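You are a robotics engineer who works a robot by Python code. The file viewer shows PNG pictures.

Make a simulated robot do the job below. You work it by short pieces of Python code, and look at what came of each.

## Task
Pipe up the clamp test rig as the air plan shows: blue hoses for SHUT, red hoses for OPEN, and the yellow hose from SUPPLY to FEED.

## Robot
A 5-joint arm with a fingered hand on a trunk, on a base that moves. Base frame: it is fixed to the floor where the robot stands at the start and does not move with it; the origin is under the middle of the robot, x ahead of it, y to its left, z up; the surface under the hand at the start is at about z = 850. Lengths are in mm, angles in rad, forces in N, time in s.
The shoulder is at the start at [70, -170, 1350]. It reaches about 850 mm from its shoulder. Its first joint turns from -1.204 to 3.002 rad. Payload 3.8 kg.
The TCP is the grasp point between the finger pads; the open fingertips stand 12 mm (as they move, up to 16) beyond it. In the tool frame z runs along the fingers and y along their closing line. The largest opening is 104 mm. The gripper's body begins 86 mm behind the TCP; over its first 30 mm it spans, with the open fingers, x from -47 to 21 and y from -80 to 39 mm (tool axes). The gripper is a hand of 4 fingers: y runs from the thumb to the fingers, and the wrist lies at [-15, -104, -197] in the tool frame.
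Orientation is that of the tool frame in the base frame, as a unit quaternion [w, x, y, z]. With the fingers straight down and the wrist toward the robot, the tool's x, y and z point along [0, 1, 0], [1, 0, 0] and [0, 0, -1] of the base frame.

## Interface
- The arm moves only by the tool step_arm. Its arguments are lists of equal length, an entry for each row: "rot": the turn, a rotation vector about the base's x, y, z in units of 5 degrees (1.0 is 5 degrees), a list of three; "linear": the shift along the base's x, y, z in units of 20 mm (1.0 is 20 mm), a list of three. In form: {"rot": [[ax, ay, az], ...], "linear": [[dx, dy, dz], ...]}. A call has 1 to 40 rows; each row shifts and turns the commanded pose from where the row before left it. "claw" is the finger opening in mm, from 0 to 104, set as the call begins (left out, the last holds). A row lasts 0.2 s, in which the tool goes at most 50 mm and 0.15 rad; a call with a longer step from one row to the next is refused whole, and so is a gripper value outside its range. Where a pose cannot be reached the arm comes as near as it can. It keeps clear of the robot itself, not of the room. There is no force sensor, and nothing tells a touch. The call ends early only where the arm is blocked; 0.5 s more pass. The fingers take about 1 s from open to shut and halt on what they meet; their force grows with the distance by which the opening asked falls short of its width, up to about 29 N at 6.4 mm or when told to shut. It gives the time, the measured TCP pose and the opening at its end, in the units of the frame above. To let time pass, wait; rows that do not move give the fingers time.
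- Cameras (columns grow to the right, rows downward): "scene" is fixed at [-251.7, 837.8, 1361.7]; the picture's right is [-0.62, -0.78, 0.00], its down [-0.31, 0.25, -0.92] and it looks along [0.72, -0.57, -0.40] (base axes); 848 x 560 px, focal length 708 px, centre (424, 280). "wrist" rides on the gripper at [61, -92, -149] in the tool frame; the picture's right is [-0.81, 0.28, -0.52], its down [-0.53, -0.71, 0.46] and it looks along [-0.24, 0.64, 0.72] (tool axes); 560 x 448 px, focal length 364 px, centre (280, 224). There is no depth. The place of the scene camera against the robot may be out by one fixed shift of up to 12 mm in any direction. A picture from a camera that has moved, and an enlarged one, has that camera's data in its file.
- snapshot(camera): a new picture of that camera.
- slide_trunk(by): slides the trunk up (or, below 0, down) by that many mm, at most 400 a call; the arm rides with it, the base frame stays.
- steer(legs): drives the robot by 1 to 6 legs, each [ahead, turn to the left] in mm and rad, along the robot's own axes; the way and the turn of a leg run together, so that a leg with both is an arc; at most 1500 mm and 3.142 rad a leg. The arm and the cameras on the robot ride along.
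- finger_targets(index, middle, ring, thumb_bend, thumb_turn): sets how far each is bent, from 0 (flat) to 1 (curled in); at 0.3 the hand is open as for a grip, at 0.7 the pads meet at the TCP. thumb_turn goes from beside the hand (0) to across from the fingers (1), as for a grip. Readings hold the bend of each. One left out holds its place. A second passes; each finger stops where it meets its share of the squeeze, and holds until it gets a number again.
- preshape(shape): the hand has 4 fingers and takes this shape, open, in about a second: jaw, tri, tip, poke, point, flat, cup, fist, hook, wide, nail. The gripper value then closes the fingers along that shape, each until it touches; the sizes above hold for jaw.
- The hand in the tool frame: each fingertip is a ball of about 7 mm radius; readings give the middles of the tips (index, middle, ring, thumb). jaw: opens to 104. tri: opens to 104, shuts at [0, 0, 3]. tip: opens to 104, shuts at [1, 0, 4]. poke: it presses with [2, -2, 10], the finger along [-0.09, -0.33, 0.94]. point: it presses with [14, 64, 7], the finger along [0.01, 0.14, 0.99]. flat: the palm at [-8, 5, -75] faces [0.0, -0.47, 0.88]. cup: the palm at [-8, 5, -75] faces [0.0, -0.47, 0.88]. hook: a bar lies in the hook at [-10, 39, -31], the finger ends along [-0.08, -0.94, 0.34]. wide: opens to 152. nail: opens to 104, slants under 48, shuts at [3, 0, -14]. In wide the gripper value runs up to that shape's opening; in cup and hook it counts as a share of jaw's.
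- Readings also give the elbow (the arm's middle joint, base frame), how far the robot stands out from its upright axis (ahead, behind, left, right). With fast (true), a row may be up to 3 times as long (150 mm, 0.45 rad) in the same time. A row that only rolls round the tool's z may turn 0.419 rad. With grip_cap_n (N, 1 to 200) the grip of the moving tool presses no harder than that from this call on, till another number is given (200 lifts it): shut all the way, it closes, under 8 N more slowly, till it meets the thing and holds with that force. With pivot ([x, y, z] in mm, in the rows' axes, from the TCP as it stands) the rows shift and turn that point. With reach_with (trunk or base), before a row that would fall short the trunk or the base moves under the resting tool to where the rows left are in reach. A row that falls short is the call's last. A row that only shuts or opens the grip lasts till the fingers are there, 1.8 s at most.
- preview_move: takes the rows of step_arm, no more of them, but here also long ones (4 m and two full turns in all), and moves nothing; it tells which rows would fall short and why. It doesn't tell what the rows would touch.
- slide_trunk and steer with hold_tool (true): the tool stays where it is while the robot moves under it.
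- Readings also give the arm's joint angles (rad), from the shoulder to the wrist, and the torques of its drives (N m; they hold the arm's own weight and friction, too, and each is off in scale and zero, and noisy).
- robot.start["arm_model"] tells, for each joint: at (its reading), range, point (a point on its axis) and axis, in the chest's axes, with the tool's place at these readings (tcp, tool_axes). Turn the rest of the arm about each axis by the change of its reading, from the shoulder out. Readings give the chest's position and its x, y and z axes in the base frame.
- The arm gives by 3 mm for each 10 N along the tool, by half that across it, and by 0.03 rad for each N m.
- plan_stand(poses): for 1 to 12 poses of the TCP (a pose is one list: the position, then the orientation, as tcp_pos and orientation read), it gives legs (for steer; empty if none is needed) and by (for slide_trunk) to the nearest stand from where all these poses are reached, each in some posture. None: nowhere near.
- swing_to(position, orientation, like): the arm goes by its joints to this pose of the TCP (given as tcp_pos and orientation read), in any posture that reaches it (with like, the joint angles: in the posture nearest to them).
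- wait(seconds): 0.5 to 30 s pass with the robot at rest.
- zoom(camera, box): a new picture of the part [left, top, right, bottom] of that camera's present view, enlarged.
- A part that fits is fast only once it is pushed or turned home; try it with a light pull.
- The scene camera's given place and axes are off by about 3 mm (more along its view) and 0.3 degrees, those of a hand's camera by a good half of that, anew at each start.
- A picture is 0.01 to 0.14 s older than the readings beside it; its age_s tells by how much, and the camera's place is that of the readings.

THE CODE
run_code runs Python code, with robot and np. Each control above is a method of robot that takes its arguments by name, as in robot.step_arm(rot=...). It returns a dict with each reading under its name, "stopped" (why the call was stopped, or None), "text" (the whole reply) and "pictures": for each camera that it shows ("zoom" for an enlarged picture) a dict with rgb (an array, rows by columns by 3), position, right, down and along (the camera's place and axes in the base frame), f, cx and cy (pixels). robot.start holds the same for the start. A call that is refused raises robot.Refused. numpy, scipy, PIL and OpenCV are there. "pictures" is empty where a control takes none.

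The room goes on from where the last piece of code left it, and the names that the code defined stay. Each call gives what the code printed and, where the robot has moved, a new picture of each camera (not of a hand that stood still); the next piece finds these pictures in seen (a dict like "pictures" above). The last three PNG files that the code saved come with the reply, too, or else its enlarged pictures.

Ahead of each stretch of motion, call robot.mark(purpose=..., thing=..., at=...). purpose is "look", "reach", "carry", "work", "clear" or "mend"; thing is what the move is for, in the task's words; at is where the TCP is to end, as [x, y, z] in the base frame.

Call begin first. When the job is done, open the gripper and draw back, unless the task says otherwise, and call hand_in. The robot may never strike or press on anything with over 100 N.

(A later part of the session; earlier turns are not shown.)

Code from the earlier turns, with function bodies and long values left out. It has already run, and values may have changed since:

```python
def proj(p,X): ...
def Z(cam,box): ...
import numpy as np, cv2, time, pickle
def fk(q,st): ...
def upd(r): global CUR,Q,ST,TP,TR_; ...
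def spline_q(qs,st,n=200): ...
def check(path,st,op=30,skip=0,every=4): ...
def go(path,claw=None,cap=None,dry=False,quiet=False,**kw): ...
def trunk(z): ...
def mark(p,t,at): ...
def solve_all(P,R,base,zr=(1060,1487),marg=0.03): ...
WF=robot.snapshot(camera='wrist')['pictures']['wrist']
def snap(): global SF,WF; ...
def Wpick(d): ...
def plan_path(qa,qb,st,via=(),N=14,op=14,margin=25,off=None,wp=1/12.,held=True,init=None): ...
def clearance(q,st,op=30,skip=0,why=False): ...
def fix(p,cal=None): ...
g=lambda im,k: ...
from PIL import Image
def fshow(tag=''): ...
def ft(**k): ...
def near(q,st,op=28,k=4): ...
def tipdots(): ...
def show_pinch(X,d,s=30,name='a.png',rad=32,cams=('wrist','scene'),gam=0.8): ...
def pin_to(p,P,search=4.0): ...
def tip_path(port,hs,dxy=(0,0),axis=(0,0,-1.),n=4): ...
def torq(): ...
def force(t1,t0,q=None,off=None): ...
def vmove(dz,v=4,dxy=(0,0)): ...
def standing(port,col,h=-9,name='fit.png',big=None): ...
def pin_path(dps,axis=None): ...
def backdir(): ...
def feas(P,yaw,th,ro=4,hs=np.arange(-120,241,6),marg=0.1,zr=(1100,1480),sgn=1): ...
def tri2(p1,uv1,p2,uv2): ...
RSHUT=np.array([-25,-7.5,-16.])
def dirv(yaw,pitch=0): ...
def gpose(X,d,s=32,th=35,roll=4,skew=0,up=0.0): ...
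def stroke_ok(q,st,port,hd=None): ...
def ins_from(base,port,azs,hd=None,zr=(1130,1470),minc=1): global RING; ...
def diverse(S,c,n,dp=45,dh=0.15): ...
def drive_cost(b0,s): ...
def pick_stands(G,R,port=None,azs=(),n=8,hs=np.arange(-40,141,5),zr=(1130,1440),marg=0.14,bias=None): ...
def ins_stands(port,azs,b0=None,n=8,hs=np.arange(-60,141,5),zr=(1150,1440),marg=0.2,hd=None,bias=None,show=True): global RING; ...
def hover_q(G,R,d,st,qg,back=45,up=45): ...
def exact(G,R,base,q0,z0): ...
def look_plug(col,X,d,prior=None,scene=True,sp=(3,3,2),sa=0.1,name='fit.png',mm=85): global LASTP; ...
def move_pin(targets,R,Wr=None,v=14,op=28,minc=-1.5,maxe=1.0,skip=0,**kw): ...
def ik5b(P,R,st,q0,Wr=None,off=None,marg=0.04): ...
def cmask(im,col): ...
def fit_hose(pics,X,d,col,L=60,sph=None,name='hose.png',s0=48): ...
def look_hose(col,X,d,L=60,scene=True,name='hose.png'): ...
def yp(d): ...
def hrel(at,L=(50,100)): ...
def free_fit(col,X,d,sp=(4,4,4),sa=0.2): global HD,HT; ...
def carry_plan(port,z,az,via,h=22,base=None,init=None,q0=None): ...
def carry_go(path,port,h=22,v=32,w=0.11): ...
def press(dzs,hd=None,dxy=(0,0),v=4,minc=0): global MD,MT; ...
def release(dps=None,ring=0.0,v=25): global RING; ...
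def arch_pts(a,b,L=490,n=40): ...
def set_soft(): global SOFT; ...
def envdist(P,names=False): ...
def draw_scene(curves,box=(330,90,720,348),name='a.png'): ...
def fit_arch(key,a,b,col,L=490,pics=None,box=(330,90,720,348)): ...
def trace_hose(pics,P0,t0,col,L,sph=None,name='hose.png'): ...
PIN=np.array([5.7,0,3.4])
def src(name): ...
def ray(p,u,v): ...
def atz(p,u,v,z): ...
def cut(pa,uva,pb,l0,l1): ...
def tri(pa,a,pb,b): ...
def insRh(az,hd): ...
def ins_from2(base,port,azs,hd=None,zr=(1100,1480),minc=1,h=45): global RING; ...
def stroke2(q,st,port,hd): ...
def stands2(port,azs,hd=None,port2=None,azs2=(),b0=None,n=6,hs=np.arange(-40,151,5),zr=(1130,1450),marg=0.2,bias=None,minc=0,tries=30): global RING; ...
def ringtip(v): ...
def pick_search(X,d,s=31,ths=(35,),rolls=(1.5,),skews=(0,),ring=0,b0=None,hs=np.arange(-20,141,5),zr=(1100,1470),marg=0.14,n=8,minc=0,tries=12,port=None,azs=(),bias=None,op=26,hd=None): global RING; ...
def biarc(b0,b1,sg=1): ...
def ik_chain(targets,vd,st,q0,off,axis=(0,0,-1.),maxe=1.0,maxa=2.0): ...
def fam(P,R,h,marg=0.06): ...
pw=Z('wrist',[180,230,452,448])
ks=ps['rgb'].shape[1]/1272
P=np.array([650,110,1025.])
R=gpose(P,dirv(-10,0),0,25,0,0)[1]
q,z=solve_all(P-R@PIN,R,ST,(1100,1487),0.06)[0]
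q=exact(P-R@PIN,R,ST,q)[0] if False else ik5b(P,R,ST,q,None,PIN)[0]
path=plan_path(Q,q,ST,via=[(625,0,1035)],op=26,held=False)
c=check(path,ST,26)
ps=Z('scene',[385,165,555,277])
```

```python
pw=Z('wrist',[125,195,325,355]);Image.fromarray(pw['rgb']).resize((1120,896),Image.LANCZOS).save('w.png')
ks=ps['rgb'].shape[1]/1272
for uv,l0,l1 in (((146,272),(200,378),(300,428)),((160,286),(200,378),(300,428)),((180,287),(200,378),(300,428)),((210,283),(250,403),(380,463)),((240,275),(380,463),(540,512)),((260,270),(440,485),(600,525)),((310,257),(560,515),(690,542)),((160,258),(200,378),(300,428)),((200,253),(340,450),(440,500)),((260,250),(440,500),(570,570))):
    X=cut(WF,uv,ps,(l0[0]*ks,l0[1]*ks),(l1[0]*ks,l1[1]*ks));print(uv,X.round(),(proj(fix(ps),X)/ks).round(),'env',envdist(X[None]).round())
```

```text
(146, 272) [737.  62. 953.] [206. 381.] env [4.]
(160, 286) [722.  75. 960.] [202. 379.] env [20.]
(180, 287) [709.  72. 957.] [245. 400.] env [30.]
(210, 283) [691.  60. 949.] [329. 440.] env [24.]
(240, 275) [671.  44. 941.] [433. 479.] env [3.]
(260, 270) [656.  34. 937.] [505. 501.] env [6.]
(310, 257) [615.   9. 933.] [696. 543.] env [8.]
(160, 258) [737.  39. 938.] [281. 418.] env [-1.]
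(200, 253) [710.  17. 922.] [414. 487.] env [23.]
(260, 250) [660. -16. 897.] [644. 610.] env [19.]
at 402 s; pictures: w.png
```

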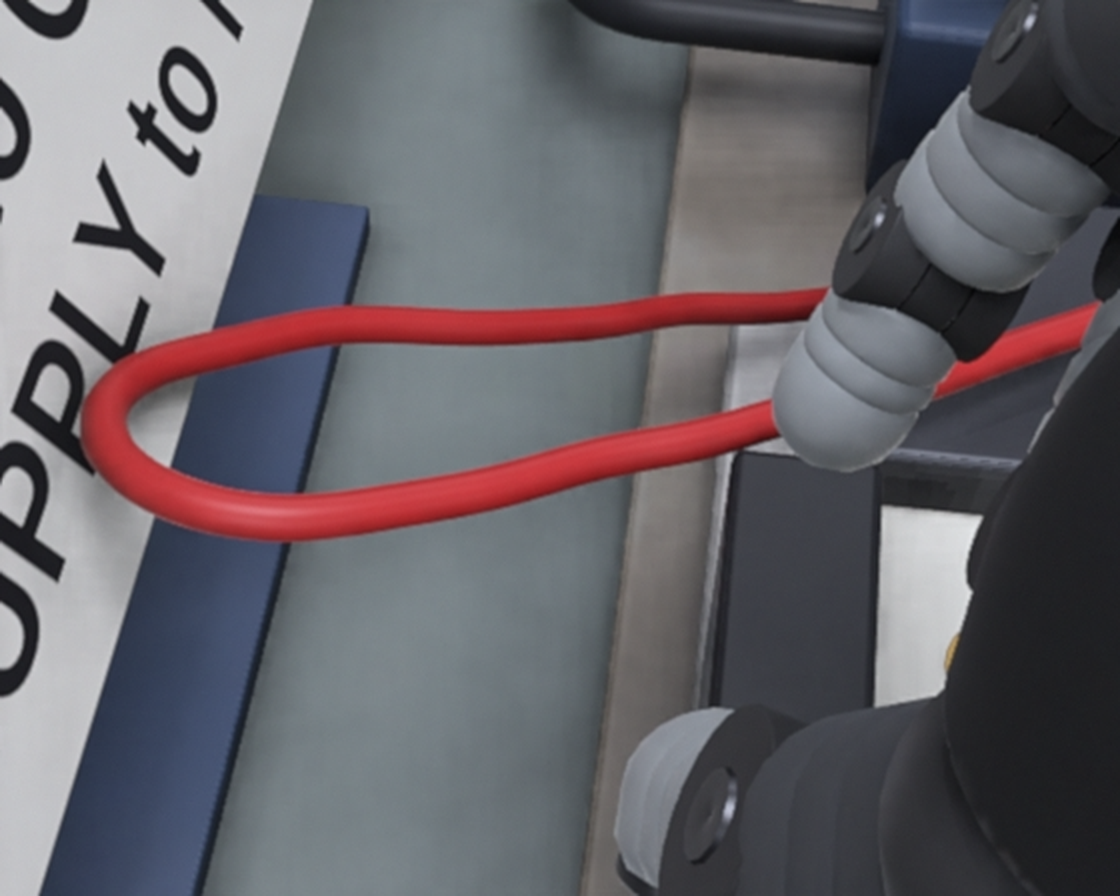

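```python
RING=np.array(CUR['fingertips'][2])
for P in ([700,66,953.],[690,59,949.],[714,74,959.]):
  P=np.array(P)
  for yw in (0,10,20,30):
    for th in (15,28):
      for ro in (-12,0):
        R=gpose(P,dirv(yw,0),0,th,ro,0)[1]
        o=[(round(z),q.round(2).tolist(),near(q,np.r_[ST[:3],z],22,2)) for q,z in solve_all(P-R@PIN,R,ST,(1100,1487),0.06)]
        if o and o[0][2][0][2]>3: print(P,yw,th,ro,o)
```

```text
[700.  66. 953.] 0 15 0 [(1378, [0.49, 0.8, 0.83, -1.38, 1.86], [('rdip', 'sol4', 24.4), ('itip', 'sol4', 26.4)])]
[700.  66. 953.] 0 28 0 [(1389, [0.27, 0.81, 1.03, -1.26, 2.14], [('rdip', 'sol4', 15.7), ('rtip', 'sol4', 20.7)])]
[700.  66. 953.] 10 15 0 [(1432, [0.45, 0.76, 0.7, -1.11, 1.77], [('rdip', 'sol4', 24.4), ('ttip', 'sol4', 25.3)])]
[700.  66. 953.] 10 28 0 [(1436, [0.23, 0.78, 0.91, -0.99, 2.05], [('rdip', 'sol4', 15.7), ('rtip', 'sol4', 20.7)])]
[700.  66. 953.] 20 15 0 [(1473, [0.48, 0.73, 0.52, -0.84, 1.63], [('ttip', 'sol4', 22.5), ('itip', 'sign', 24.3)])]
[700.  66. 953.] 20 28 0 [(1479, [0.27, 0.75, 0.69, -0.68, 1.9], [('rdip', 'sol4', 15.7), ('rtip', 'sol4', 20.7)])]
[690.  59. 949.] 0 15 0 [(1402, [0.45, 0.78, 0.79, -1.31, 1.89], [('itip', 'sol4', 15.2), ('ttip', 'sol4', 16.9)])]
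[690.  59. 949.] 0 28 0 [(1403, [0.23, 0.81, 1.02, -1.22, 2.17], [('rdip', 'sol4', 11.7), ('itip', 'sol4', 15.3)])]
[690.  59. 949.] 10 15 0 [(1447, [0.42, 0.75, 0.67, -1.06, 1.79], [('ttip', 'sol4', 14.2), ('itip', 'sol4', 18.0)])]
[690.  59. 949.] 10 28 0 [(1444, [0.2, 0.78, 0.91, -0.96, 2.07], [('rdip', 'sol4', 11.7), ('ttip', 'sol4', 14.1)])]
[690.  59. 949.] 20 15 0 [(1483, [0.45, 0.73, 0.49, -0.79, 1.64], [('ttip', 'sol4', 11.5), ('rdip', 'sol4', 20.4)])]
[690.  59. 949.] 20 28 0 [(1484, [0.23, 0.75, 0.7, -0.66, 1.92], [('ttip', 'sol4', 11.5), ('rdip', 'sol4', 11.7)])]
[714.  74. 959.] 0 15 0 [(1331, [0.56, 0.83, 0.91, -1.5, 1.8], [('ttip', 'sign', 17.9), ('itip', 'sign', 20.2)]), (1156, [0.77, 0.96, 1.14, -1.87, 1.59], [('fa', 'arch', -22.1), ('ttip', 'sign', 17.9)])]
[714.  74. 959.] 0 28 -12 [(1484, [0.65, 0.7, 0.22, -0.69, 2.01], [('itip', 'sign', 18.3), ('ttip', 'sign', 19.9)])]
[714.  74. 959.] 0 28 0 [(1366, [0.33, 0.83, 1.05, -1.32, 2.09], [('ttip', 'sign', 18.0), ('itip', 'sign', 20.2)])]
[714.  74. 959.] 10 15 0 [(1408, [0.5, 0.78, 0.74, -1.19, 1.73], [('itip', 'sign', 17.5), ('ttip', 'sign', 20.6)])]
[714.  74. 959.] 10 28 0 [(1423, [0.29, 0.79, 0.91, -1.03, 2.01], [('itip', 'sign', 17.5), ('ttip', 'sign', 20.7)])]
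[714.  74. 959.] 20 15 0 [(1457, [0.51, 0.74, 0.55, -0.89, 1.6], [('itip', 'sign', 14.9), ('idip', 'sign', 20.0)])]
[714.  74. 959.] 20 28 0 [(1471, [0.32, 0.75, 0.68, -0.71, 1.87], [('itip', 'sign', 14.9), ('idip', 'sign', 21.9)])]
[714.  74. 959.] 30 15 0 [(1485, [0.67, 0.72, 0.17, -0.54, 1.38], [('itip', 'sign', 12.4), ('idip', 'sign', 16.1)])]
at 402 s; pictures: none, as the robot has not moved
```

```python
P=np.array([703,67,945.]);R=gpose(P,dirv(10,0),0,18,0,0)[1]
move_pin([[688,78,1000],[700,68,972],P],R,Wr=Wpick(dirv(10,0)),v=20,skip=0,minc=8)
Xh=np.array([703,68,954.]);show_pinch(Xh+dirv(33,18)*30,dirv(33,18),30,rad=45)
```

```text
end err 0.1 [-0.4  0.6 -0.5] [('rdip', 'sol4', 13.9), ('itip', 'sign', 18.5), ('rtip', 'sol4', 19.1)]
path: min clear (13.9, 'rdip', 'sol4') at 1.0 self 178 z 946.0 1028.0 len 125.0
t 405.0 stopped None tcp [697.0, 67.1, 946.1] op 27.3 st [-60.7, 375.5, 0.613, 1429.3] q [0.42, 0.76, 0.72, -1.05, 1.82] model-meas [0.4, 0.4, -0.8] 0.18
   joints allow a turn about the tool's z of : [0.0, -0.175]
   rows 12 end err [0.4, 1.3, -0.3] [0.04, -0.01, 0.16]
at 405 s; pictures: scene, wrist, a.png
```

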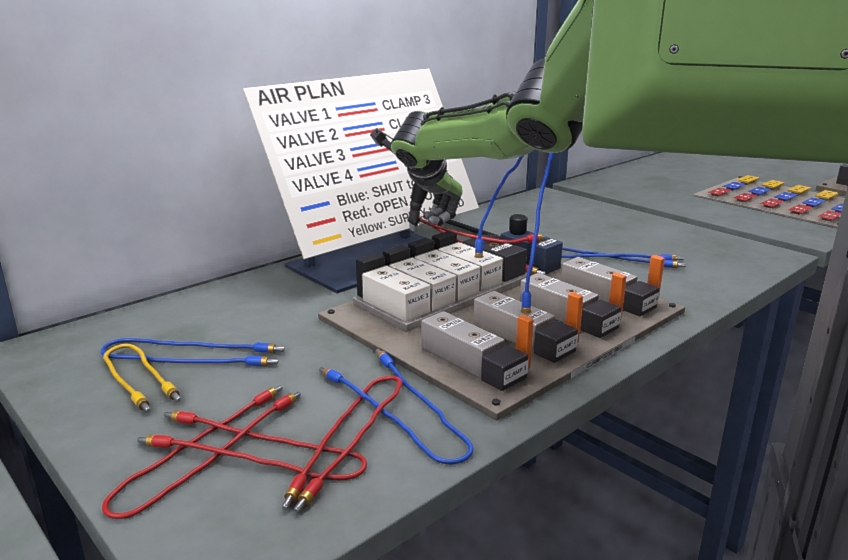

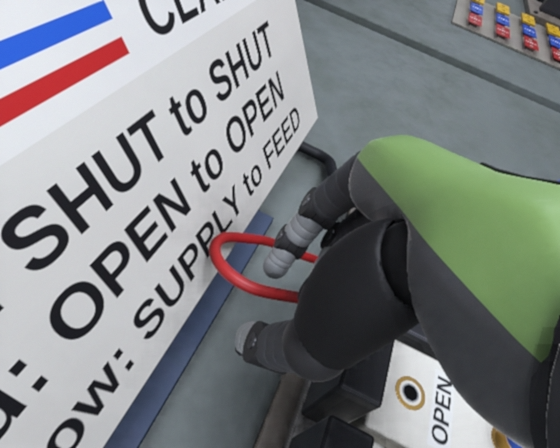

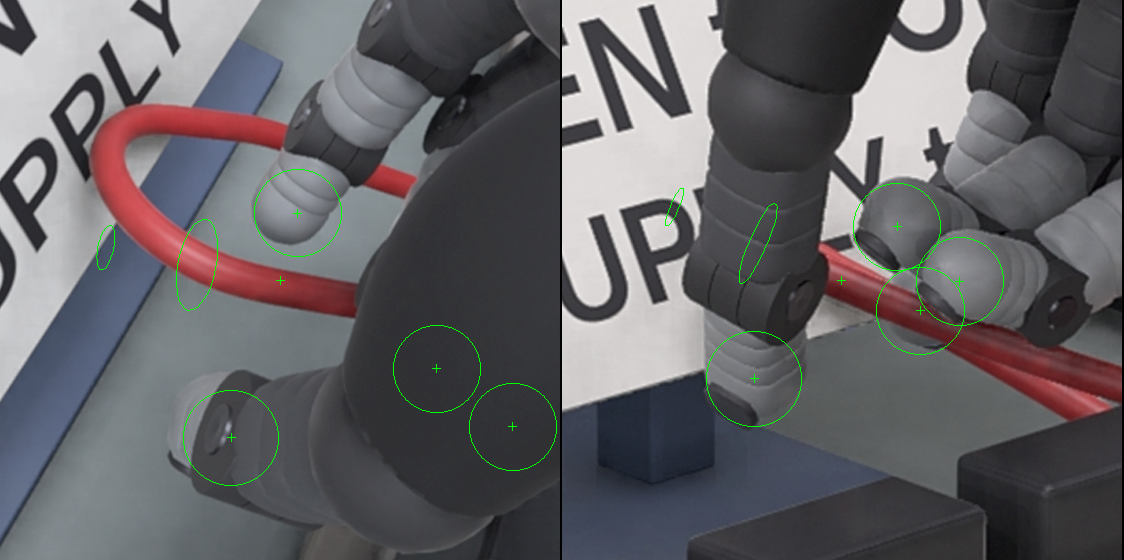

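```python
keep=RING
for yw in (75,90,105):
  for pt in (-15,-35):
    d_=dirv(yw,pt);P=np.array([625,310,885.]);R=gpose(P,d_,0,48,0,0)[1];RING=ringtip(0.45)
    print(yw,pt,[(round(z),q.round(2).tolist(),near(q,np.r_[ST[:3],z],22,2)) for q,z in solve_all(P-R@PIN,R,ST,(1000,1487),0.06)])
RING=keep
st=np.r_[ST[:3],1485];q=Q.copy();Rn=fk(Q,ST)[1]
for P in ([685,60,1020],[660,50,1100],[645,60,1180],[640,110,1245],[635,250,1245],[630,350,1240],[630,365,1170],[628,330,1110],[625,250,1050],[622,160,990],[620,110,950]):
    q,e,er=ik5b(np.array(P,float),Rn,st,q,np.diag([1,1,0.3]),PIN);R=fk(q,st)[1]
    print(P,q.round(2),round(e,1),'z',yp(R[:,2]),'y',yp(R[:,1]),clearance(q,st,6,0,True)[:3])
```

```text
75 -15 [(1198, [-0.82, 1.93, 1.82, -0.44, 2.93], [('rprox', 'sol1', -24.1), ('rmcp', 'sol1', -17.1)])]
75 -35 []
90 -15 []
90 -35 [(1254, [-1.07, 2.21, 1.67, -0.35, 2.85], [('rprox', 'sol1', -2.4), ('rpip', 'sol1', 4.7)])]
105 -15 [(1154, [-0.69, 1.87, 1.54, 0.25, 2.51], [('palm1', 'sol1', -9.8), ('fa', 'arch', -6.3)])]
105 -35 []
[685, 60, 1020] [ 0.34  0.78  0.89 -1.26  1.95] 0.0 z (-1, -72) y (-87, 2) (75.5, 'ttip', 'sign')
[660, 50, 1100] [ 0.36  0.85  1.1  -1.69  2.07] 0.0 z (-28, -72) y (-102, 5) (102.6, 'rpip', 'arch')
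[645, 60, 1180] [ 0.37  0.92  1.32 -1.97  2.06] 0.0 z (-38, -70) y (-106, 8) (133.3, 'rpip', 'arch')
[640, 110, 1245] [ 0.19  1.03  1.75 -1.97  1.95] 0.0 z (-28, -62) y (-85, 16) (148.0, 'fa', 'arch')
[635, 250, 1245] [ 0.35  0.8   1.9  -1.97  1.68] 0.0 z (11, -67) y (-65, 6) (126.6, 'fa', 'arch')
[630, 350, 1240] [ 0.5   0.59  1.87 -1.97  1.47] 0.0 z (45, -69) y (-52, -3) (154.8, 'fa', 'arch')
[630, 365, 1170] [ 0.41  0.53  1.76 -1.81  1.48] 0.0 z (56, -70) y (-50, -5) (156.8, 'fa', 'arch')
[628, 330, 1110] [ 0.29  0.56  1.69 -1.68  1.61] 0.0 z (51, -71) y (-55, -5) (145.8, 'fa', 'arch')
[625, 250, 1050] [ 0.17  0.63  1.56 -1.57  1.84] 0.0 z (34, -72) y (-67, -4) (103.7, 'itip', 'sol1')
[622, 160, 990] [ 0.08  0.69  1.34 -1.39  2.02] 0.0 z (17, -72) y (-77, -1) (44.8, 'itip', 'sol2')
[620, 110, 950] [ 0.07  0.7   1.15 -1.2   2.05] 0.0 z (13, -72) y (-79, -1) (8.4, 'rmcp', 'arch')
at 405 s; pictures: none, as the robot has not moved
```

```python
for nm,P,yw,pt in (('A',[505,338,880],40,-25),('B',[655,335,880],55,-25),('B2',[620,345,880],65,-25),('C',[580,335,880],90,-25)):
    d_=dirv(yw,pt);print(nm)
    r=pick_search(np.array(P,float)+d_*58,d_,58,ths=(48,),rolls=(-10,0,10),skews=(0,10),ring=0.45,minc=2,n=3,tries=6,port='C2O',azs=(-60,-75,-90),op=20)
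```

```text
A
B
0 0.82 th/roll/skew (48, 10, 0) [-21.46, 407.95, 0.61, 1283.8] [-0.05, 0.71, 1.8, -1.15, 1.52] [[50.97, 0.16], [0.0, -0.16]] (2.1, 'rmcp', 'sol1') []
1 0.87 th/roll/skew (48, 10, 0) [-64.28, 370.93, 0.79, 1317.17] [-0.1, 0.81, 1.6, -1.04, 1.71] [[0.0, 0.29], [-5.81, 0.0], [0.0, -0.12]] (2.2, 'rmcp', 'sol1') []
B2
C
at 405 s; pictures: none, as the robot has not moved
```

```python
for P,yw in (([570,275,930],45),([585,275,930],60),([590,275,930],75),([590,275,930],90)):
    d_=dirv(yw,-4);print(yw)
    r=pick_search(np.array(P,float)+d_*31,d_,31,ths=(38,),rolls=(5,15),skews=(0,),ring=0,minc=2,n=4,tries=12,port='C2O',azs=(-60,-75,-90),op=24,b0=np.array([-150,430,0.48,1300]))
    for a in r: print('      V4O',[(z_,round(z),round(o[0][0])) for z_,z,q,o in ins_from2(a[4][:3],'V4O',(-70,-80,-90,-100))])
```

```text
45
0 0.29 th/roll/skew (38, 5, 0) [-184.85, 398.14, 0.52, 1334.37] [0.2, 0.62, 1.45, -0.96, 1.58] [[-140.47, -1.59], [0.0, 1.5]] (6.5, 'rtip', 'V2') [(-75, 1328, 15), (-90, 1262, 20)]
1 0.31 th/roll/skew (38, 5, 0) [-139.42, 377.37, 0.52, 1293.77] [0.1, 0.66, 1.75, -1.18, 1.65] [[-84.33, -1.27], [0.0, 1.18]] (6.5, 'rtip', 'V2') []
      V4O [(-70, 1421, 8), (-80, 1305, 9)]
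      V4O [(-70, 1410, 7), (-80, 1329, 9)]
60
0 0.4 th/roll/skew (38, 15, 0) [-182.7, 396.71, 0.52, 1392.29] [0.2, 0.58, 1.15, -0.43, 1.33] [[-137.54, -1.57], [0.0, 1.48]] (9.4, 'rtip', 'sol2') [(-90, 1261, 20)]
1 0.4 th/roll/skew (38, 15, 0) [-129.45, 387.38, 0.44, 1339.32] [0.1, 0.55, 1.55, -0.7, 1.3] [[-77.46, -1.57], [0.0, 1.39]] (9.4, 'rtip', 'sol2') [(-75, 1279, 16)]
2 0.49 th/roll/skew (38, 15, 0) [-161.34, 353.12, 0.44, 1310.7] [0.25, 0.48, 1.5, -0.78, 1.2] [[0.0, -0.39], [-103.1, 0.0], [0.0, 0.22]] (9.4, 'rtip', 'sol2') [(-60, 1319, 8), (-75, 1211, 17)]
3 0.5 th/roll/skew (38, 15, 0) [-128.17, 387.64, 0.61, 1291.76] [-0.2, 0.97, 1.75, -0.8, 1.84] [[-76.26, -1.58], [0.0, 1.58]] (9.4, 'rtip', 'sol2') []
      V4O [(-70, 1420, 8), (-80, 1306, 9)]
      V4O [(-70, 1393, 8), (-80, 1281, 9)]
      V4O [(-70, 1330, 3)]
      V4O [(-70, 1439, 7), (-80, 1393, 8), (-90, 1341, 12), (-100, 1253, 17)]
75
0 0.52 th/roll/skew (38, 15, 0) [-84.24, 370.42, 0.52, 1177.27] [-0.55, 1.72, 2.0, -0.63, 2.5] [[0.0, -0.4], [-24.08, 0.0], [0.0, 0.31]] (8.4, 'fa', 'arch') []
1 0.54 th/roll/skew (38, 15, 0) [-133.8, 371.16, 0.61, 1197.19] [-0.55, 1.64, 1.8, -0.51, 2.47] [[-77.11, -1.11], [0.0, 1.11]] (10.8, 'mdip', 'V1') []
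2 0.56 th/roll/skew (38, 15, 0) [-46.38, 425.14, 0.44, 1215.48] [-0.5, 1.48, 2.0, -0.56, 2.22] [[0.0, 0.68], [51.67, 0.0], [0.0, -0.85]] (8.4, 'fa', 'arch') []
      V4O [(-80, 1352, 6)]
      V4O [(-70, 1428, 7), (-80, 1377, 9), (-90, 1316, 12)]
      V4O [(-70, 1419, 2), (-80, 1375, 8), (-90, 1324, 12), (-100, 1243, 4)]
90
0 0.64 th/roll/skew (38, 5, 0) [-16.18, 461.66, 0.61, 1386.74] [-0.65, 1.17, 1.45, 0.11, 1.95] [[0.0, 0.48], [96.99, 0.0], [0.0, -0.48]] (9.4, 'rdip', 'sol1') []
      V4O []
at 405 s; pictures: none, as the robot has not moved
```

```python
code='''
def soft_chain(targets,Rn,st,q0,W=np.diag([1,1,0.3]),maxe=1.5,show=True):
    qs=[q0]
    for P in targets:
        q,e,er=ik5b(np.array(P,float),Rn,st,qs[-1],W,PIN,0.06);R=fk(q,st)[1];qs.append(q)
        if show: print(np.round(P).tolist(),q.round(2),round(e,1),'z',yp(R[:,2]),'y',yp(R[:,1]),clearance(q,st,6,0,True)[:3])
        if e>maxe: raise RuntimeError('out of reach: not moved')
    return qs
def gosafe(path,minc=3,op=8,skip=0,**kw):
    c=check(path,ST,op,skip)
    if c[0]<minc or c[1]<10: raise RuntimeError('too close: not moved')
    return go(path,**kw)
'''
open('lib54.py','w').write(code);exec(code)
Rn=fk(Q,ST)[1]
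ft(index=0.71,thumb_bend=0.715,thumb_turn=0.96)
qs=soft_chain([[690,62,975],[668,52,1030],[650,50,1090]],Rn,ST,Q)
gosafe(spline_q(qs,ST),v=20,w=0.08);fshow()
```

```text
{'index': 0.71, 'thumb_bend': 0.715, 'thumb_turn': 0.96} t 405.9 fingers op 0.3 bend [0.7, 0.86, 0.84, 0.7, 0.99] [[6.7, 6.1, 4.3], [-8.8, -14.2, -29.8], [-23.8, -15.3, -28.8], [5.8, -8.7, 3.3]] 
[690, 62, 975] [ 0.36  0.79  0.9  -1.28  1.93] 0.0 z (-1, -72) y (-87, 2) (34.6, 'ttip', 'sol4')
[668, 52, 1030] [ 0.36  0.84  1.06 -1.61  2.04] 0.0 z (-22, -72) y (-99, 4) (68.9, 'fa', 'arch')
[650, 50, 1090] [ 0.42  0.89  1.16 -1.88  2.07] 0.0 z (-37, -73) y (-108, 6) (84.1, 'fa', 'arch')
path: min clear (13.6, 'rdip', 'sol4') at 0.0 self 178 z 946.0 1092.0 len 159.0
t 408.4 stopped None tcp [644.2, 50.3, 1091.0] op 0.3 st [-60.6, 375.6, 0.613, 1429.3] q [0.42, 0.89, 1.16, -1.88, 2.08] model-meas [0.1, 0.8, 1.3] 0.14
   joints allow a turn about the tool's z of : [0.175, 0.0]
   rows 10 end err [1.2, -0.9, -0.9] [0.06, 0.03, -0.33]
 t 408.4 fingers op 0.3 bend [0.71, 0.86, 0.84, 0.71, 0.99] [[5.6, 5.6, 2.4], [-8.8, -14.2, -29.8], [-23.8, -15.3, -28.8], [4.6, -8.1, 2.7]]
at 408 s; pictures: scene, wrist
```

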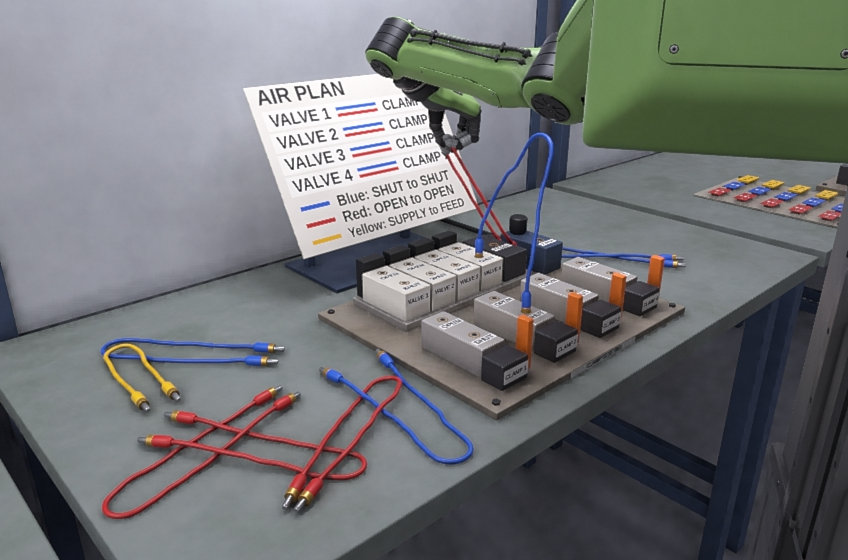

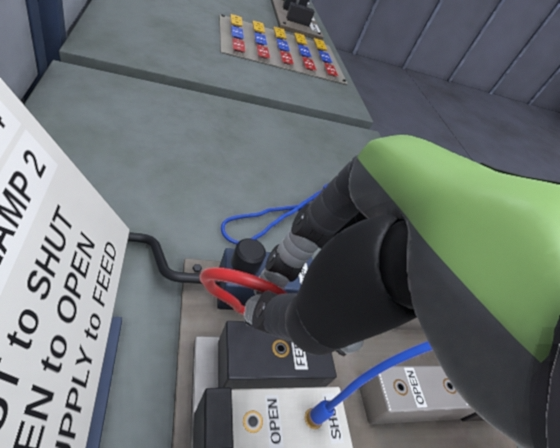

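```python
trunk(1484)
qs=soft_chain([[640,30,1200],[632,35,1248],[622,120,1252],[612,215,1250]],Rn,ST,Q)
gosafe(spline_q(qs,ST),v=18,w=0.07);upd(robot.wait(seconds=1.0));snap()
ps=Z('scene',[230,20,654,300]);Image.fromarray(g(ps['rgb'],0.8)).resize((1272,840),Image.LANCZOS).save('s.png')
```

```text
t 409.7 stopped None tcp [643.6, 50.4, 1143.9] op 0.3 st [-60.9, 375.4, 0.613, 1484.0] q [0.42, 0.89, 1.16, -1.88, 2.08] model-meas [-0.2, -0.2, 1.0] 0.11
[640, 30, 1200] [ 0.27  1.01  1.4  -1.95  2.04] 0.0 z (-46, -66) y (-102, 14) (135.7, 'fa', 'arch')
[632, 35, 1248] [ 0.06  1.15  1.66 -1.95  2.07] 0.0 z (-45, -56) y (-93, 25) (160.1, 'fa', 'arch')
[622, 120, 1252] [ 0.03  1.11  1.92 -1.95  2.05] 0.0 z (-25, -56) y (-80, 21) (163.4, 'fa', 'arch')
[612, 215, 1250] [ 0.15  0.94  2.05 -1.95  1.85] 0.0 z (-2, -61) y (-66, 13) (135.8, 'fa', 'arch')
path: min clear (116.3, 'rpip', 'arch') at 0.0 self 199 z 1145.0 1253.0 len 296.0
t 415.0 stopped None tcp [607.3, 214.2, 1252.6] op 0.3 st [-60.9, 375.8, 0.613, 1484.0] q [0.16, 0.94, 2.05, -1.94, 1.84] model-meas [-0.6, -0.4, -0.6] 0.2
   joints allow a turn about the tool's z of : [0.0, 0.0]
   rows 19 end err [1.2, 1.6, 3.0] [-0.02, 0.01, 0.19]
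at 419 s; pictures: scene, wrist, s.png
```

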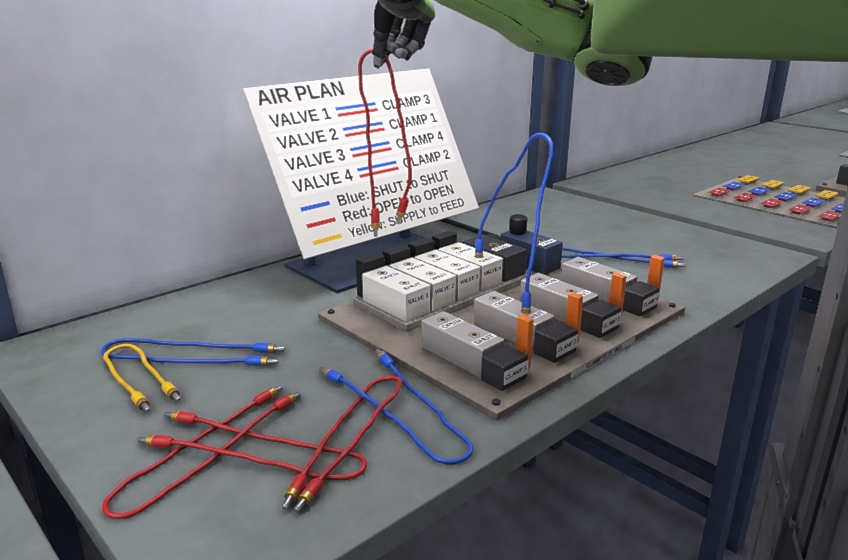

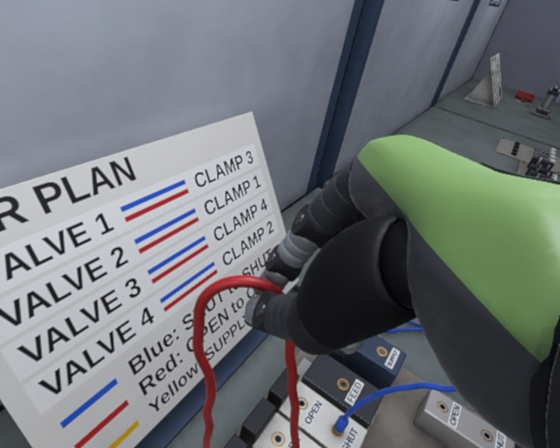

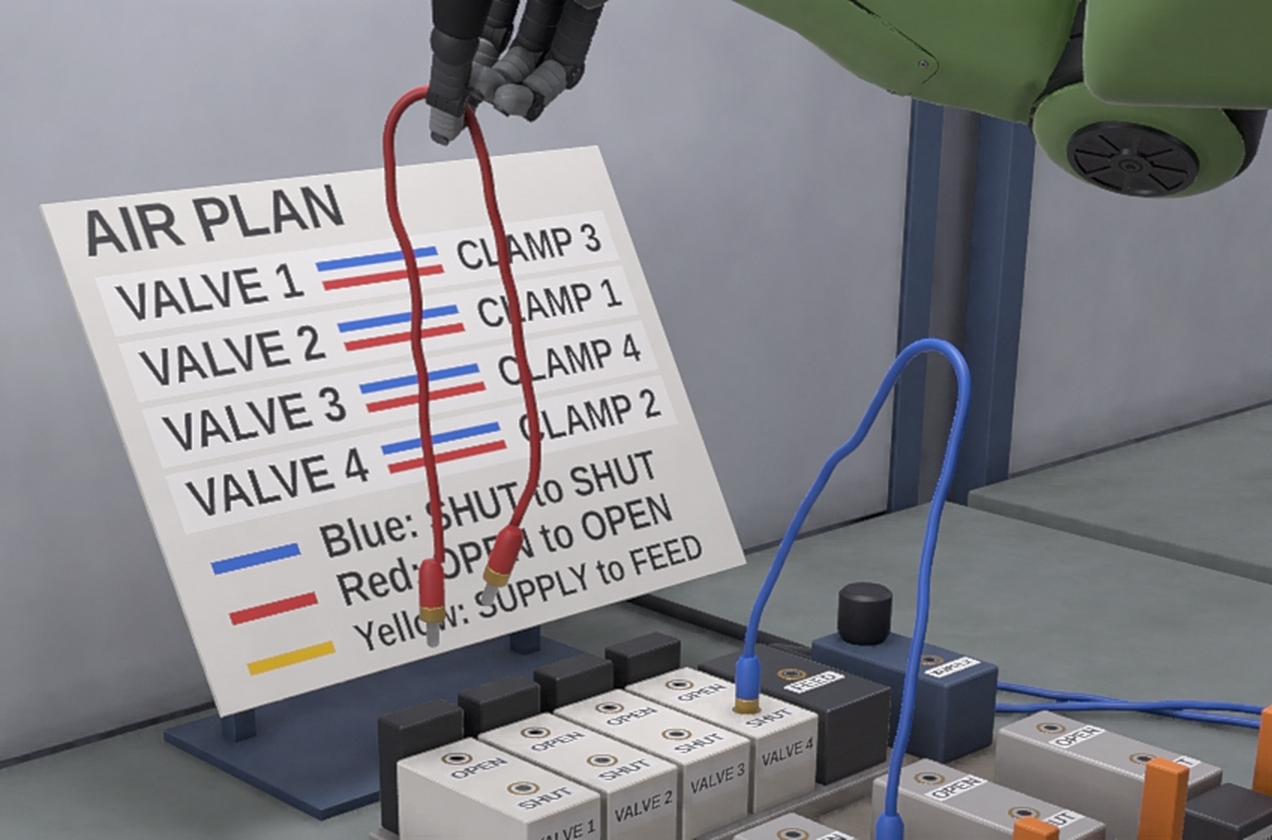

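```python
qs=soft_chain([[592,222,1220],[592,180,1203],[598,100,1168],[608,30,1100],[618,8,1030],[622,15,955]],Rn,ST,Q)
gosafe(spline_q(qs[:5],ST),v=18,w=0.07);snap()
ps=Z('scene',[320,110,610,302]);Image.fromarray(g(ps['rgb'],0.8)).resize((1272,840),Image.LANCZOS).save('s.png')
```

```text
[592, 222, 1220] [ 0.08  0.91  2.09 -1.95  1.91] 0.0 z (1, -63) y (-66, 11) (136.8, 'fa', 'arch')
[592, 180, 1203] [ 0.01  0.96  2.02 -1.95  2.04] 0.0 z (-9, -62) y (-74, 13) (147.0, 'fa', 'arch')
[598, 100, 1168] [-0.01  0.98  1.78 -1.95  2.19] 0.0 z (-30, -62) y (-90, 15) (96.0, 'rpip', 'arch')
[608, 30, 1100] [ 0.29  0.87  1.17 -1.9   2.2 ] 0.1 z (-55, -71) y (-113, 10) (61.1, 'rpip', 'arch')
[618, 8, 1030] [ 0.2   0.83  1.03 -1.56  2.2 ] 0.0 z (-39, -71) y (-104, 8) (39.4, 'palm1', 'arch')
[622, 15, 955] [ 0.1   0.78  0.93 -1.15  2.13] 0.0 z (-10, -71) y (-88, 4) (-1.3, 'palm2', 'arch')
path: min clear (61.1, 'rpip', 'arch') at 1.0 self 194 z 1102.0 1252.0 len 274.0
t 426.8 stopped None tcp [602.0, 32.2, 1102.1] op 0.3 st [-60.8, 375.7, 0.613, 1483.9] q [0.29, 0.86, 1.17, -1.91, 2.2] model-meas [-0.4, 1.3, -0.9] 0.15
   joints allow a turn about the tool's z of : [0.175, -0.175]
   rows 19 end err [-1.1, -1.1, -0.5] [0.16, 0.08, -0.28]
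at 427 s; pictures: scene, wrist, s.png
```

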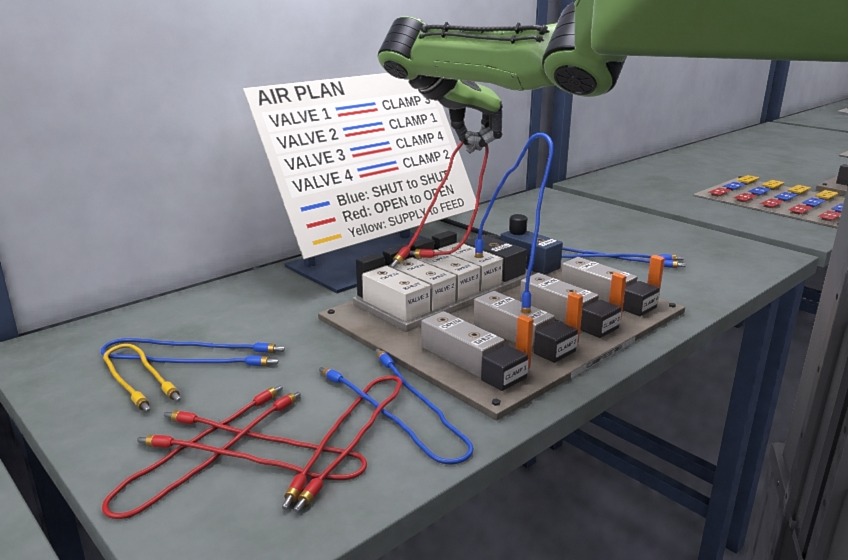

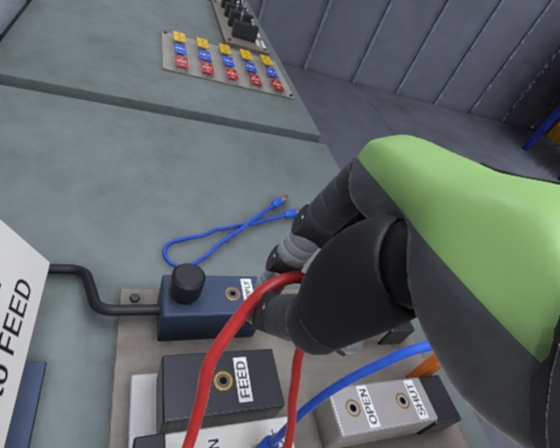

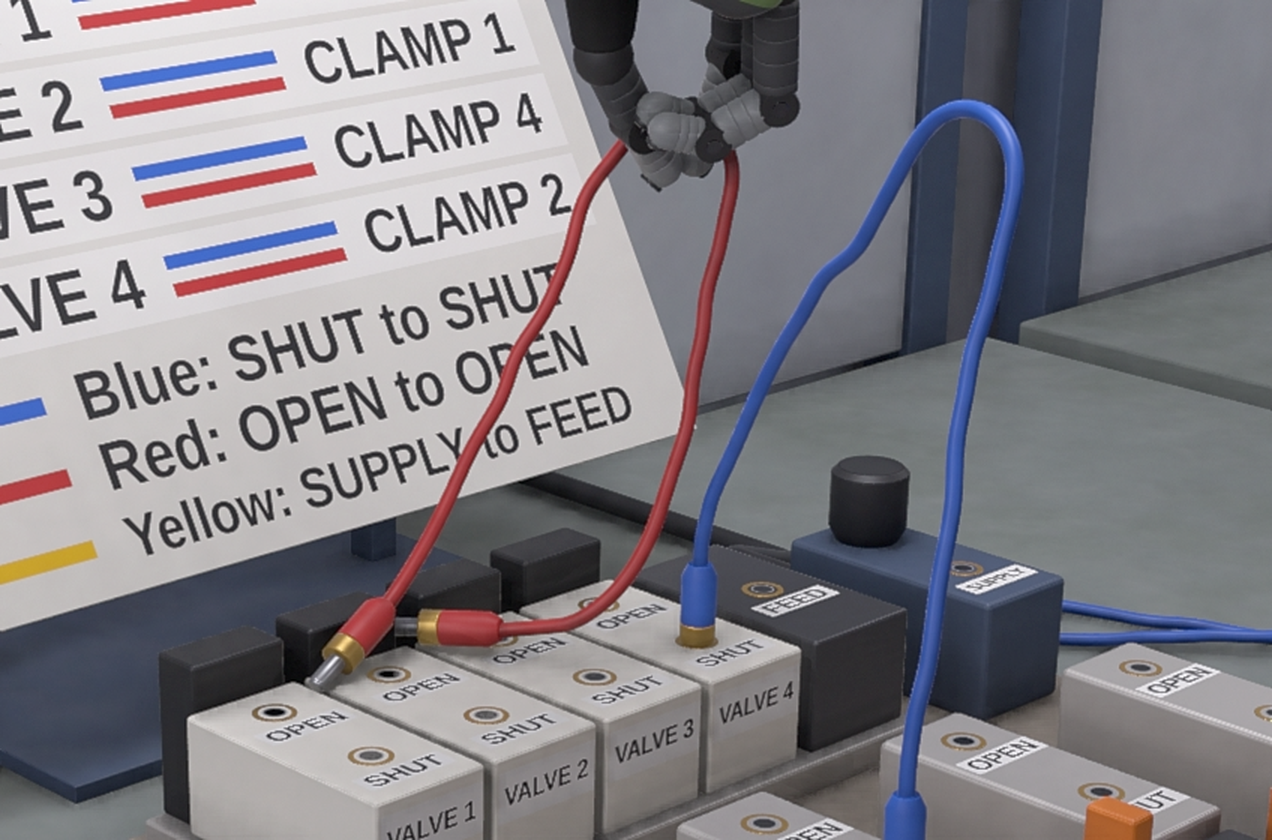

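```python
qs=soft_chain([[614,-5,1050],[622,-12,995],[626,10,962]],Rn,ST,Q)
gosafe(spline_q(qs,ST),v=16,w=0.07,minc=2);snap()
ps=Z('scene',[320,150,560,308]);Image.fromarray(g(ps['rgb'],0.8)).resize((1272,840),Image.LANCZOS).save('s.png')
```

```text
[614, -5, 1050] [ 0.29  0.85  0.96 -1.66  2.2 ] 0.1 z (-50, -72) y (-112, 9) (53.3, 'palm1', 'arch')
[622, -12, 995] [ 0.19  0.82  0.9  -1.35  2.17] 0.0 z (-30, -71) y (-100, 7) (27.6, 'palm2', 'arch')
[626, 10, 962] [ 0.12  0.79  0.91 -1.17  2.13] 0.0 z (-12, -71) y (-90, 4) (6.7, 'palm2', 'arch')
path: min clear (6.7, 'palm2', 'arch') at 1.0 self 180 z 963.0 1101.0 len 161.0
t 429.6 stopped None tcp [619.1, 7.9, 963.8] op 0.3 st [-61.2, 375.4, 0.613, 1483.9] q [0.12, 0.79, 0.91, -1.16, 2.13] model-meas [0.6, 1.8, -0.4] 0.11
   joints allow a turn about the tool's z of : [0.0, 0.0]
   rows 12 end err [-0.9, -0.9, -0.5] [-0.04, -0.04, 0.09]
at 430 s; pictures: scene, wrist, s.png
```

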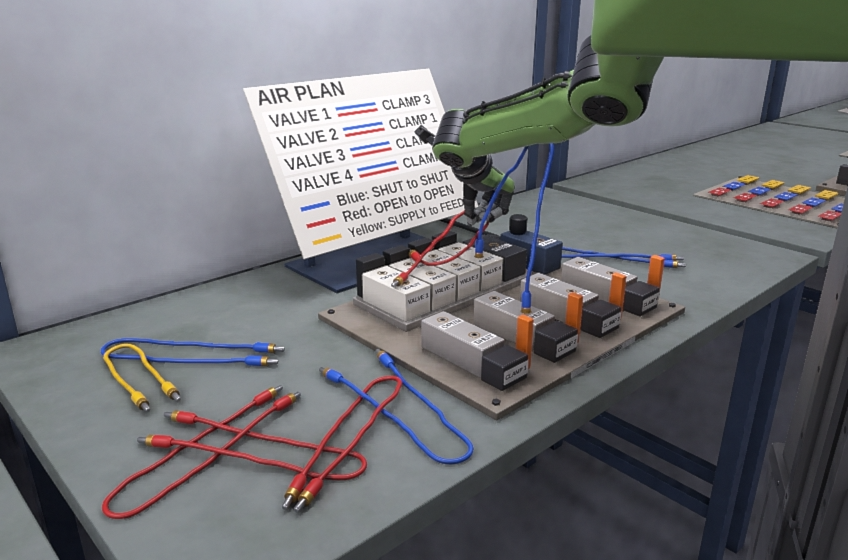

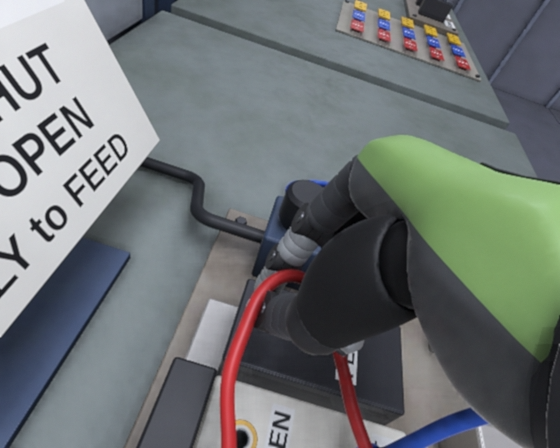

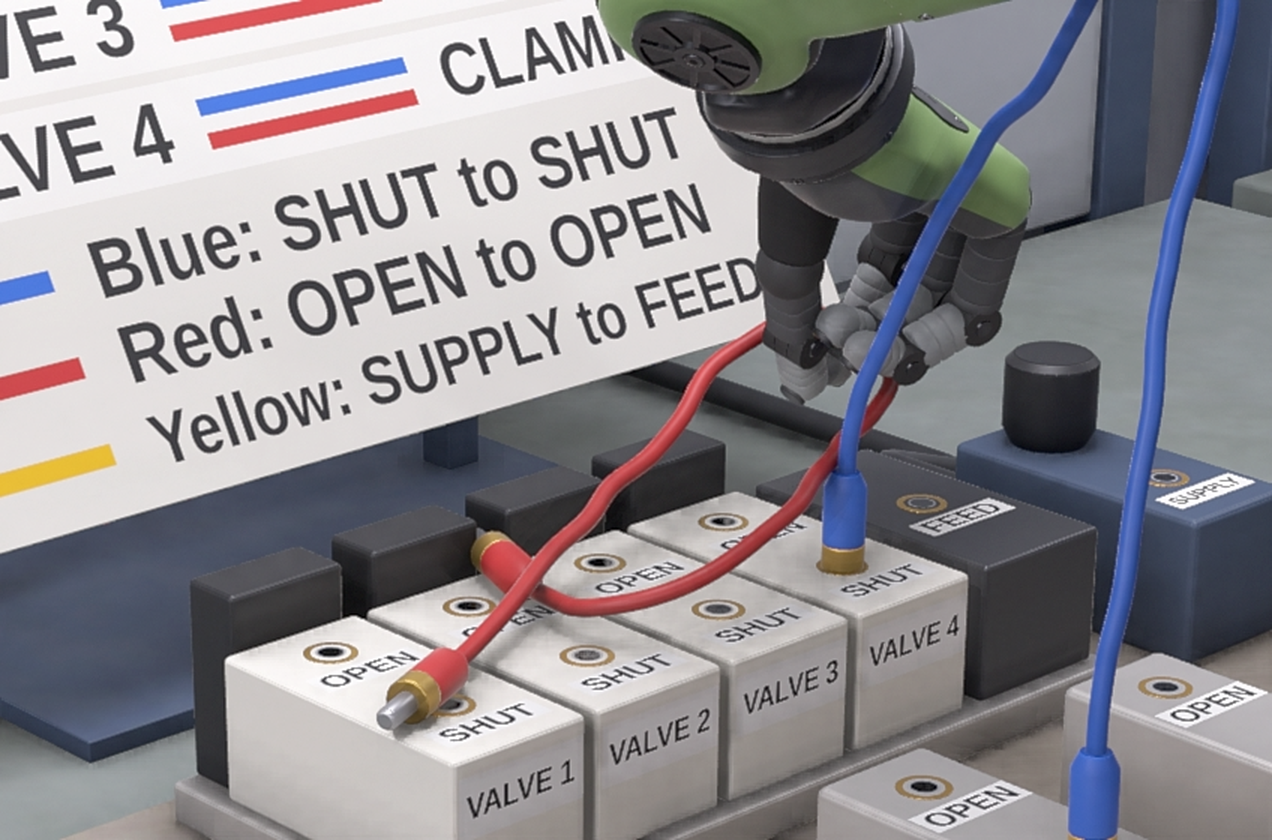

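```python
qs=soft_chain([[640,42,968],[645,80,962]],Rn,ST,Q)
gosafe(spline_q(qs,ST),v=14,w=0.07,minc=2);snap()
ps=Z('scene',[320,170,560,328]);Image.fromarray(g(ps['rgb'],0.8)).resize((1272,840),Image.LANCZOS).save('s.png')
```

```text
[640, 42, 968] [ 0.16  0.77  0.95 -1.18  2.07] 0.0 z (-4, -71) y (-87, 3) (21.7, 'ttip', 'sol4')
[645, 80, 962] [ 0.16  0.73  1.   -1.17  2.02] 0.0 z (7, -71) y (-82, 1) (16.3, 'ttip', 'sol4')
path: min clear (6.7, 'palm2', 'arch') at 0.0 self 171 z 963.0 970.0 len 74.0
t 431.3 stopped None tcp [639.1, 77.9, 963.9] op 0.3 st [-61.0, 375.5, 0.613, 1484.0] q [0.17, 0.73, 1.0, -1.17, 2.02] model-meas [0.5, 1.7, 0.2] 0.11
   joints allow a turn about the tool's z of : [0.0, 0.0]
   rows 6 end err [1.1, 0.6, 0.1] [0.04, 0.15, -0.17]
at 431 s; pictures: scene, wrist, s.png
```

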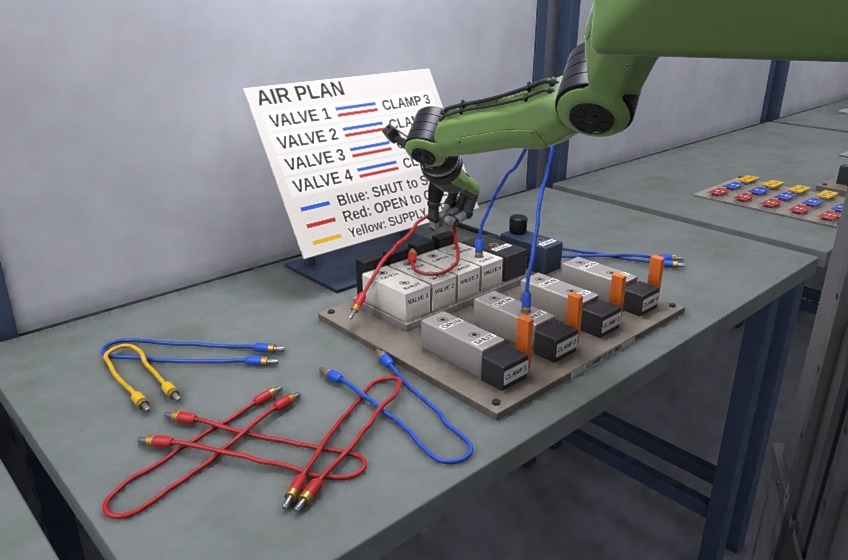

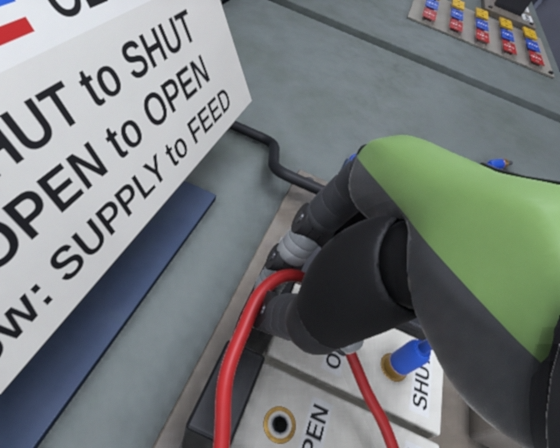

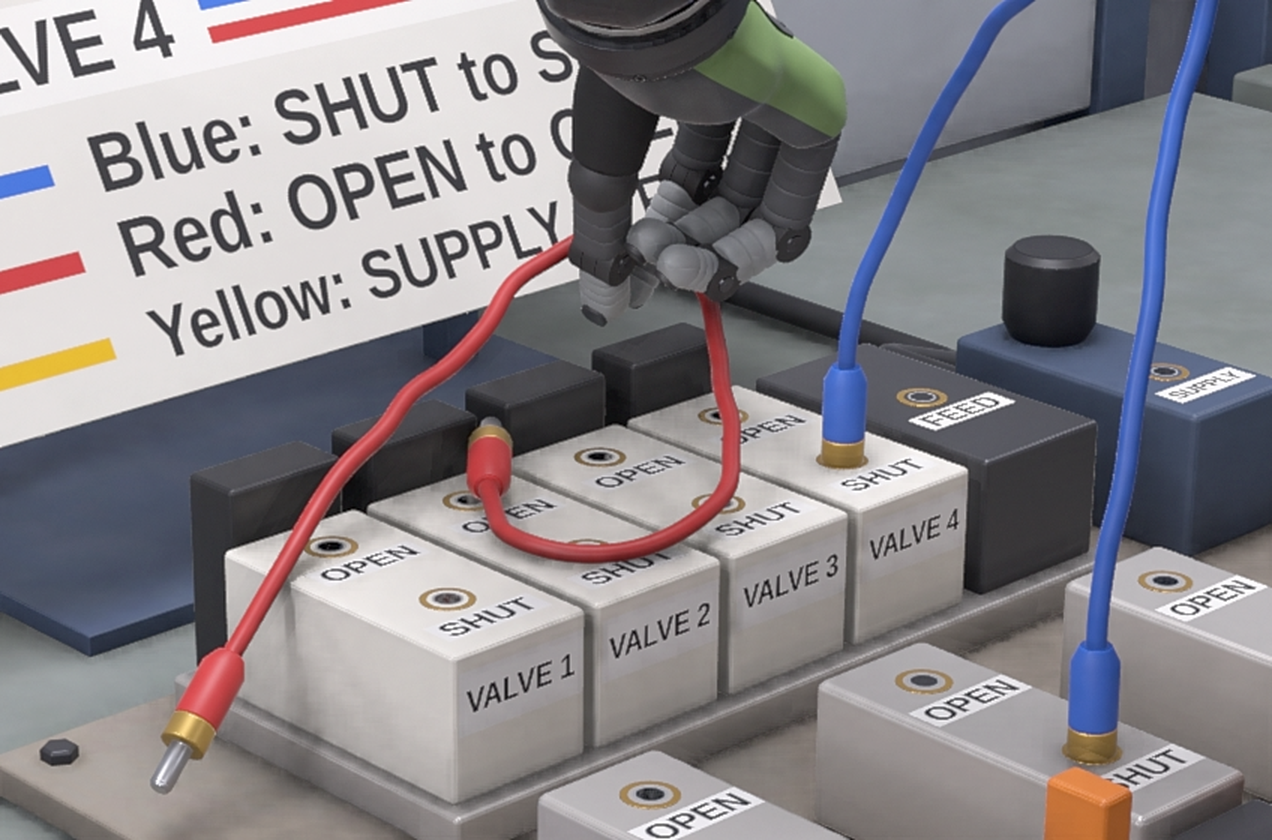

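```python
qs=soft_chain([[646,86,950]],Rn,ST,Q)
gosafe(spline_q(qs,ST),v=10,w=0.07,minc=2)
mark('clear','red hose',[640,120,1030])
ft(index=0.58,thumb_bend=0.58,thumb_turn=0.965)
qs=soft_chain([[646,88,975],[640,120,1030]],Rn,ST,Q)
gosafe(spline_q(qs,ST),v=22,op=30,minc=2);snap()
ps=Z('scene',[320,170,560,328]);Image.fromarray(g(ps['rgb'],0.8)).resize((1272,840),Image.LANCZOS).save('s.png')
```

```text
[646, 86, 950] [ 0.17  0.72  0.96 -1.11  1.99] 0.0 z (12, -72) y (-79, 0) (4.2, 'ttip', 'sol3')
path: min clear (4.3, 'ttip', 'sol3') at 1.0 self 168 z 951.0 964.0 len 14.0
t 432.2 stopped None tcp [639.2, 83.5, 952.2] op 0.3 st [-62.0, 375.2, 0.613, 1484.3] q [0.17, 0.72, 0.96, -1.1, 1.99] model-meas [-0.3, 0.6, -0.1] 0.16
   joints allow a turn about the tool's z of : [0.0, 0.0]
   rows 2 end err [0.0, 0.4, 1.0] [-0.05, -0.05, 0.07]
{'index': 0.58, 'thumb_bend': 0.58, 'thumb_turn': 0.965} t 433.5 fingers op 56.2 bend [0.55, 0.86, 0.84, 0.44, 0.98] [[8.3, 27.3, 2.6], [-8.8, -14.2, -29.8], [-23.8, -15.3, -28.8], [4.1, -44.2, 2.2]] 
[646, 88, 975] [ 0.16  0.74  1.05 -1.23  2.03] 0.0 z (5, -71) y (-82, 1) (29.1, 'ttip', 'sol3')
[640, 120, 1030] [ 0.16  0.75  1.29 -1.51  2.06] 0.0 z (-1, -71) y (-86, 2) (63.9, 'rmcp', 'arch')
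path: min clear (4.9, 'itip', 'sol4') at 0.0 self 168 z 952.0 1031.0 len 89.0
t 435.1 stopped None tcp [630.9, 118.3, 1031.0] op 53.9 st [-61.5, 375.3, 0.613, 1485.1] q [0.15, 0.76, 1.3, -1.51, 2.06] model-meas [0.6, -0.5, 0.1] 0.12
   joints allow a turn about the tool's z of : [0.0, -0.175]
   rows 6 end err [-3.4, -0.3, 0.7] [-0.34, 0.25, 0.19]
at 435 s; pictures: scene, wrist, s.png
```

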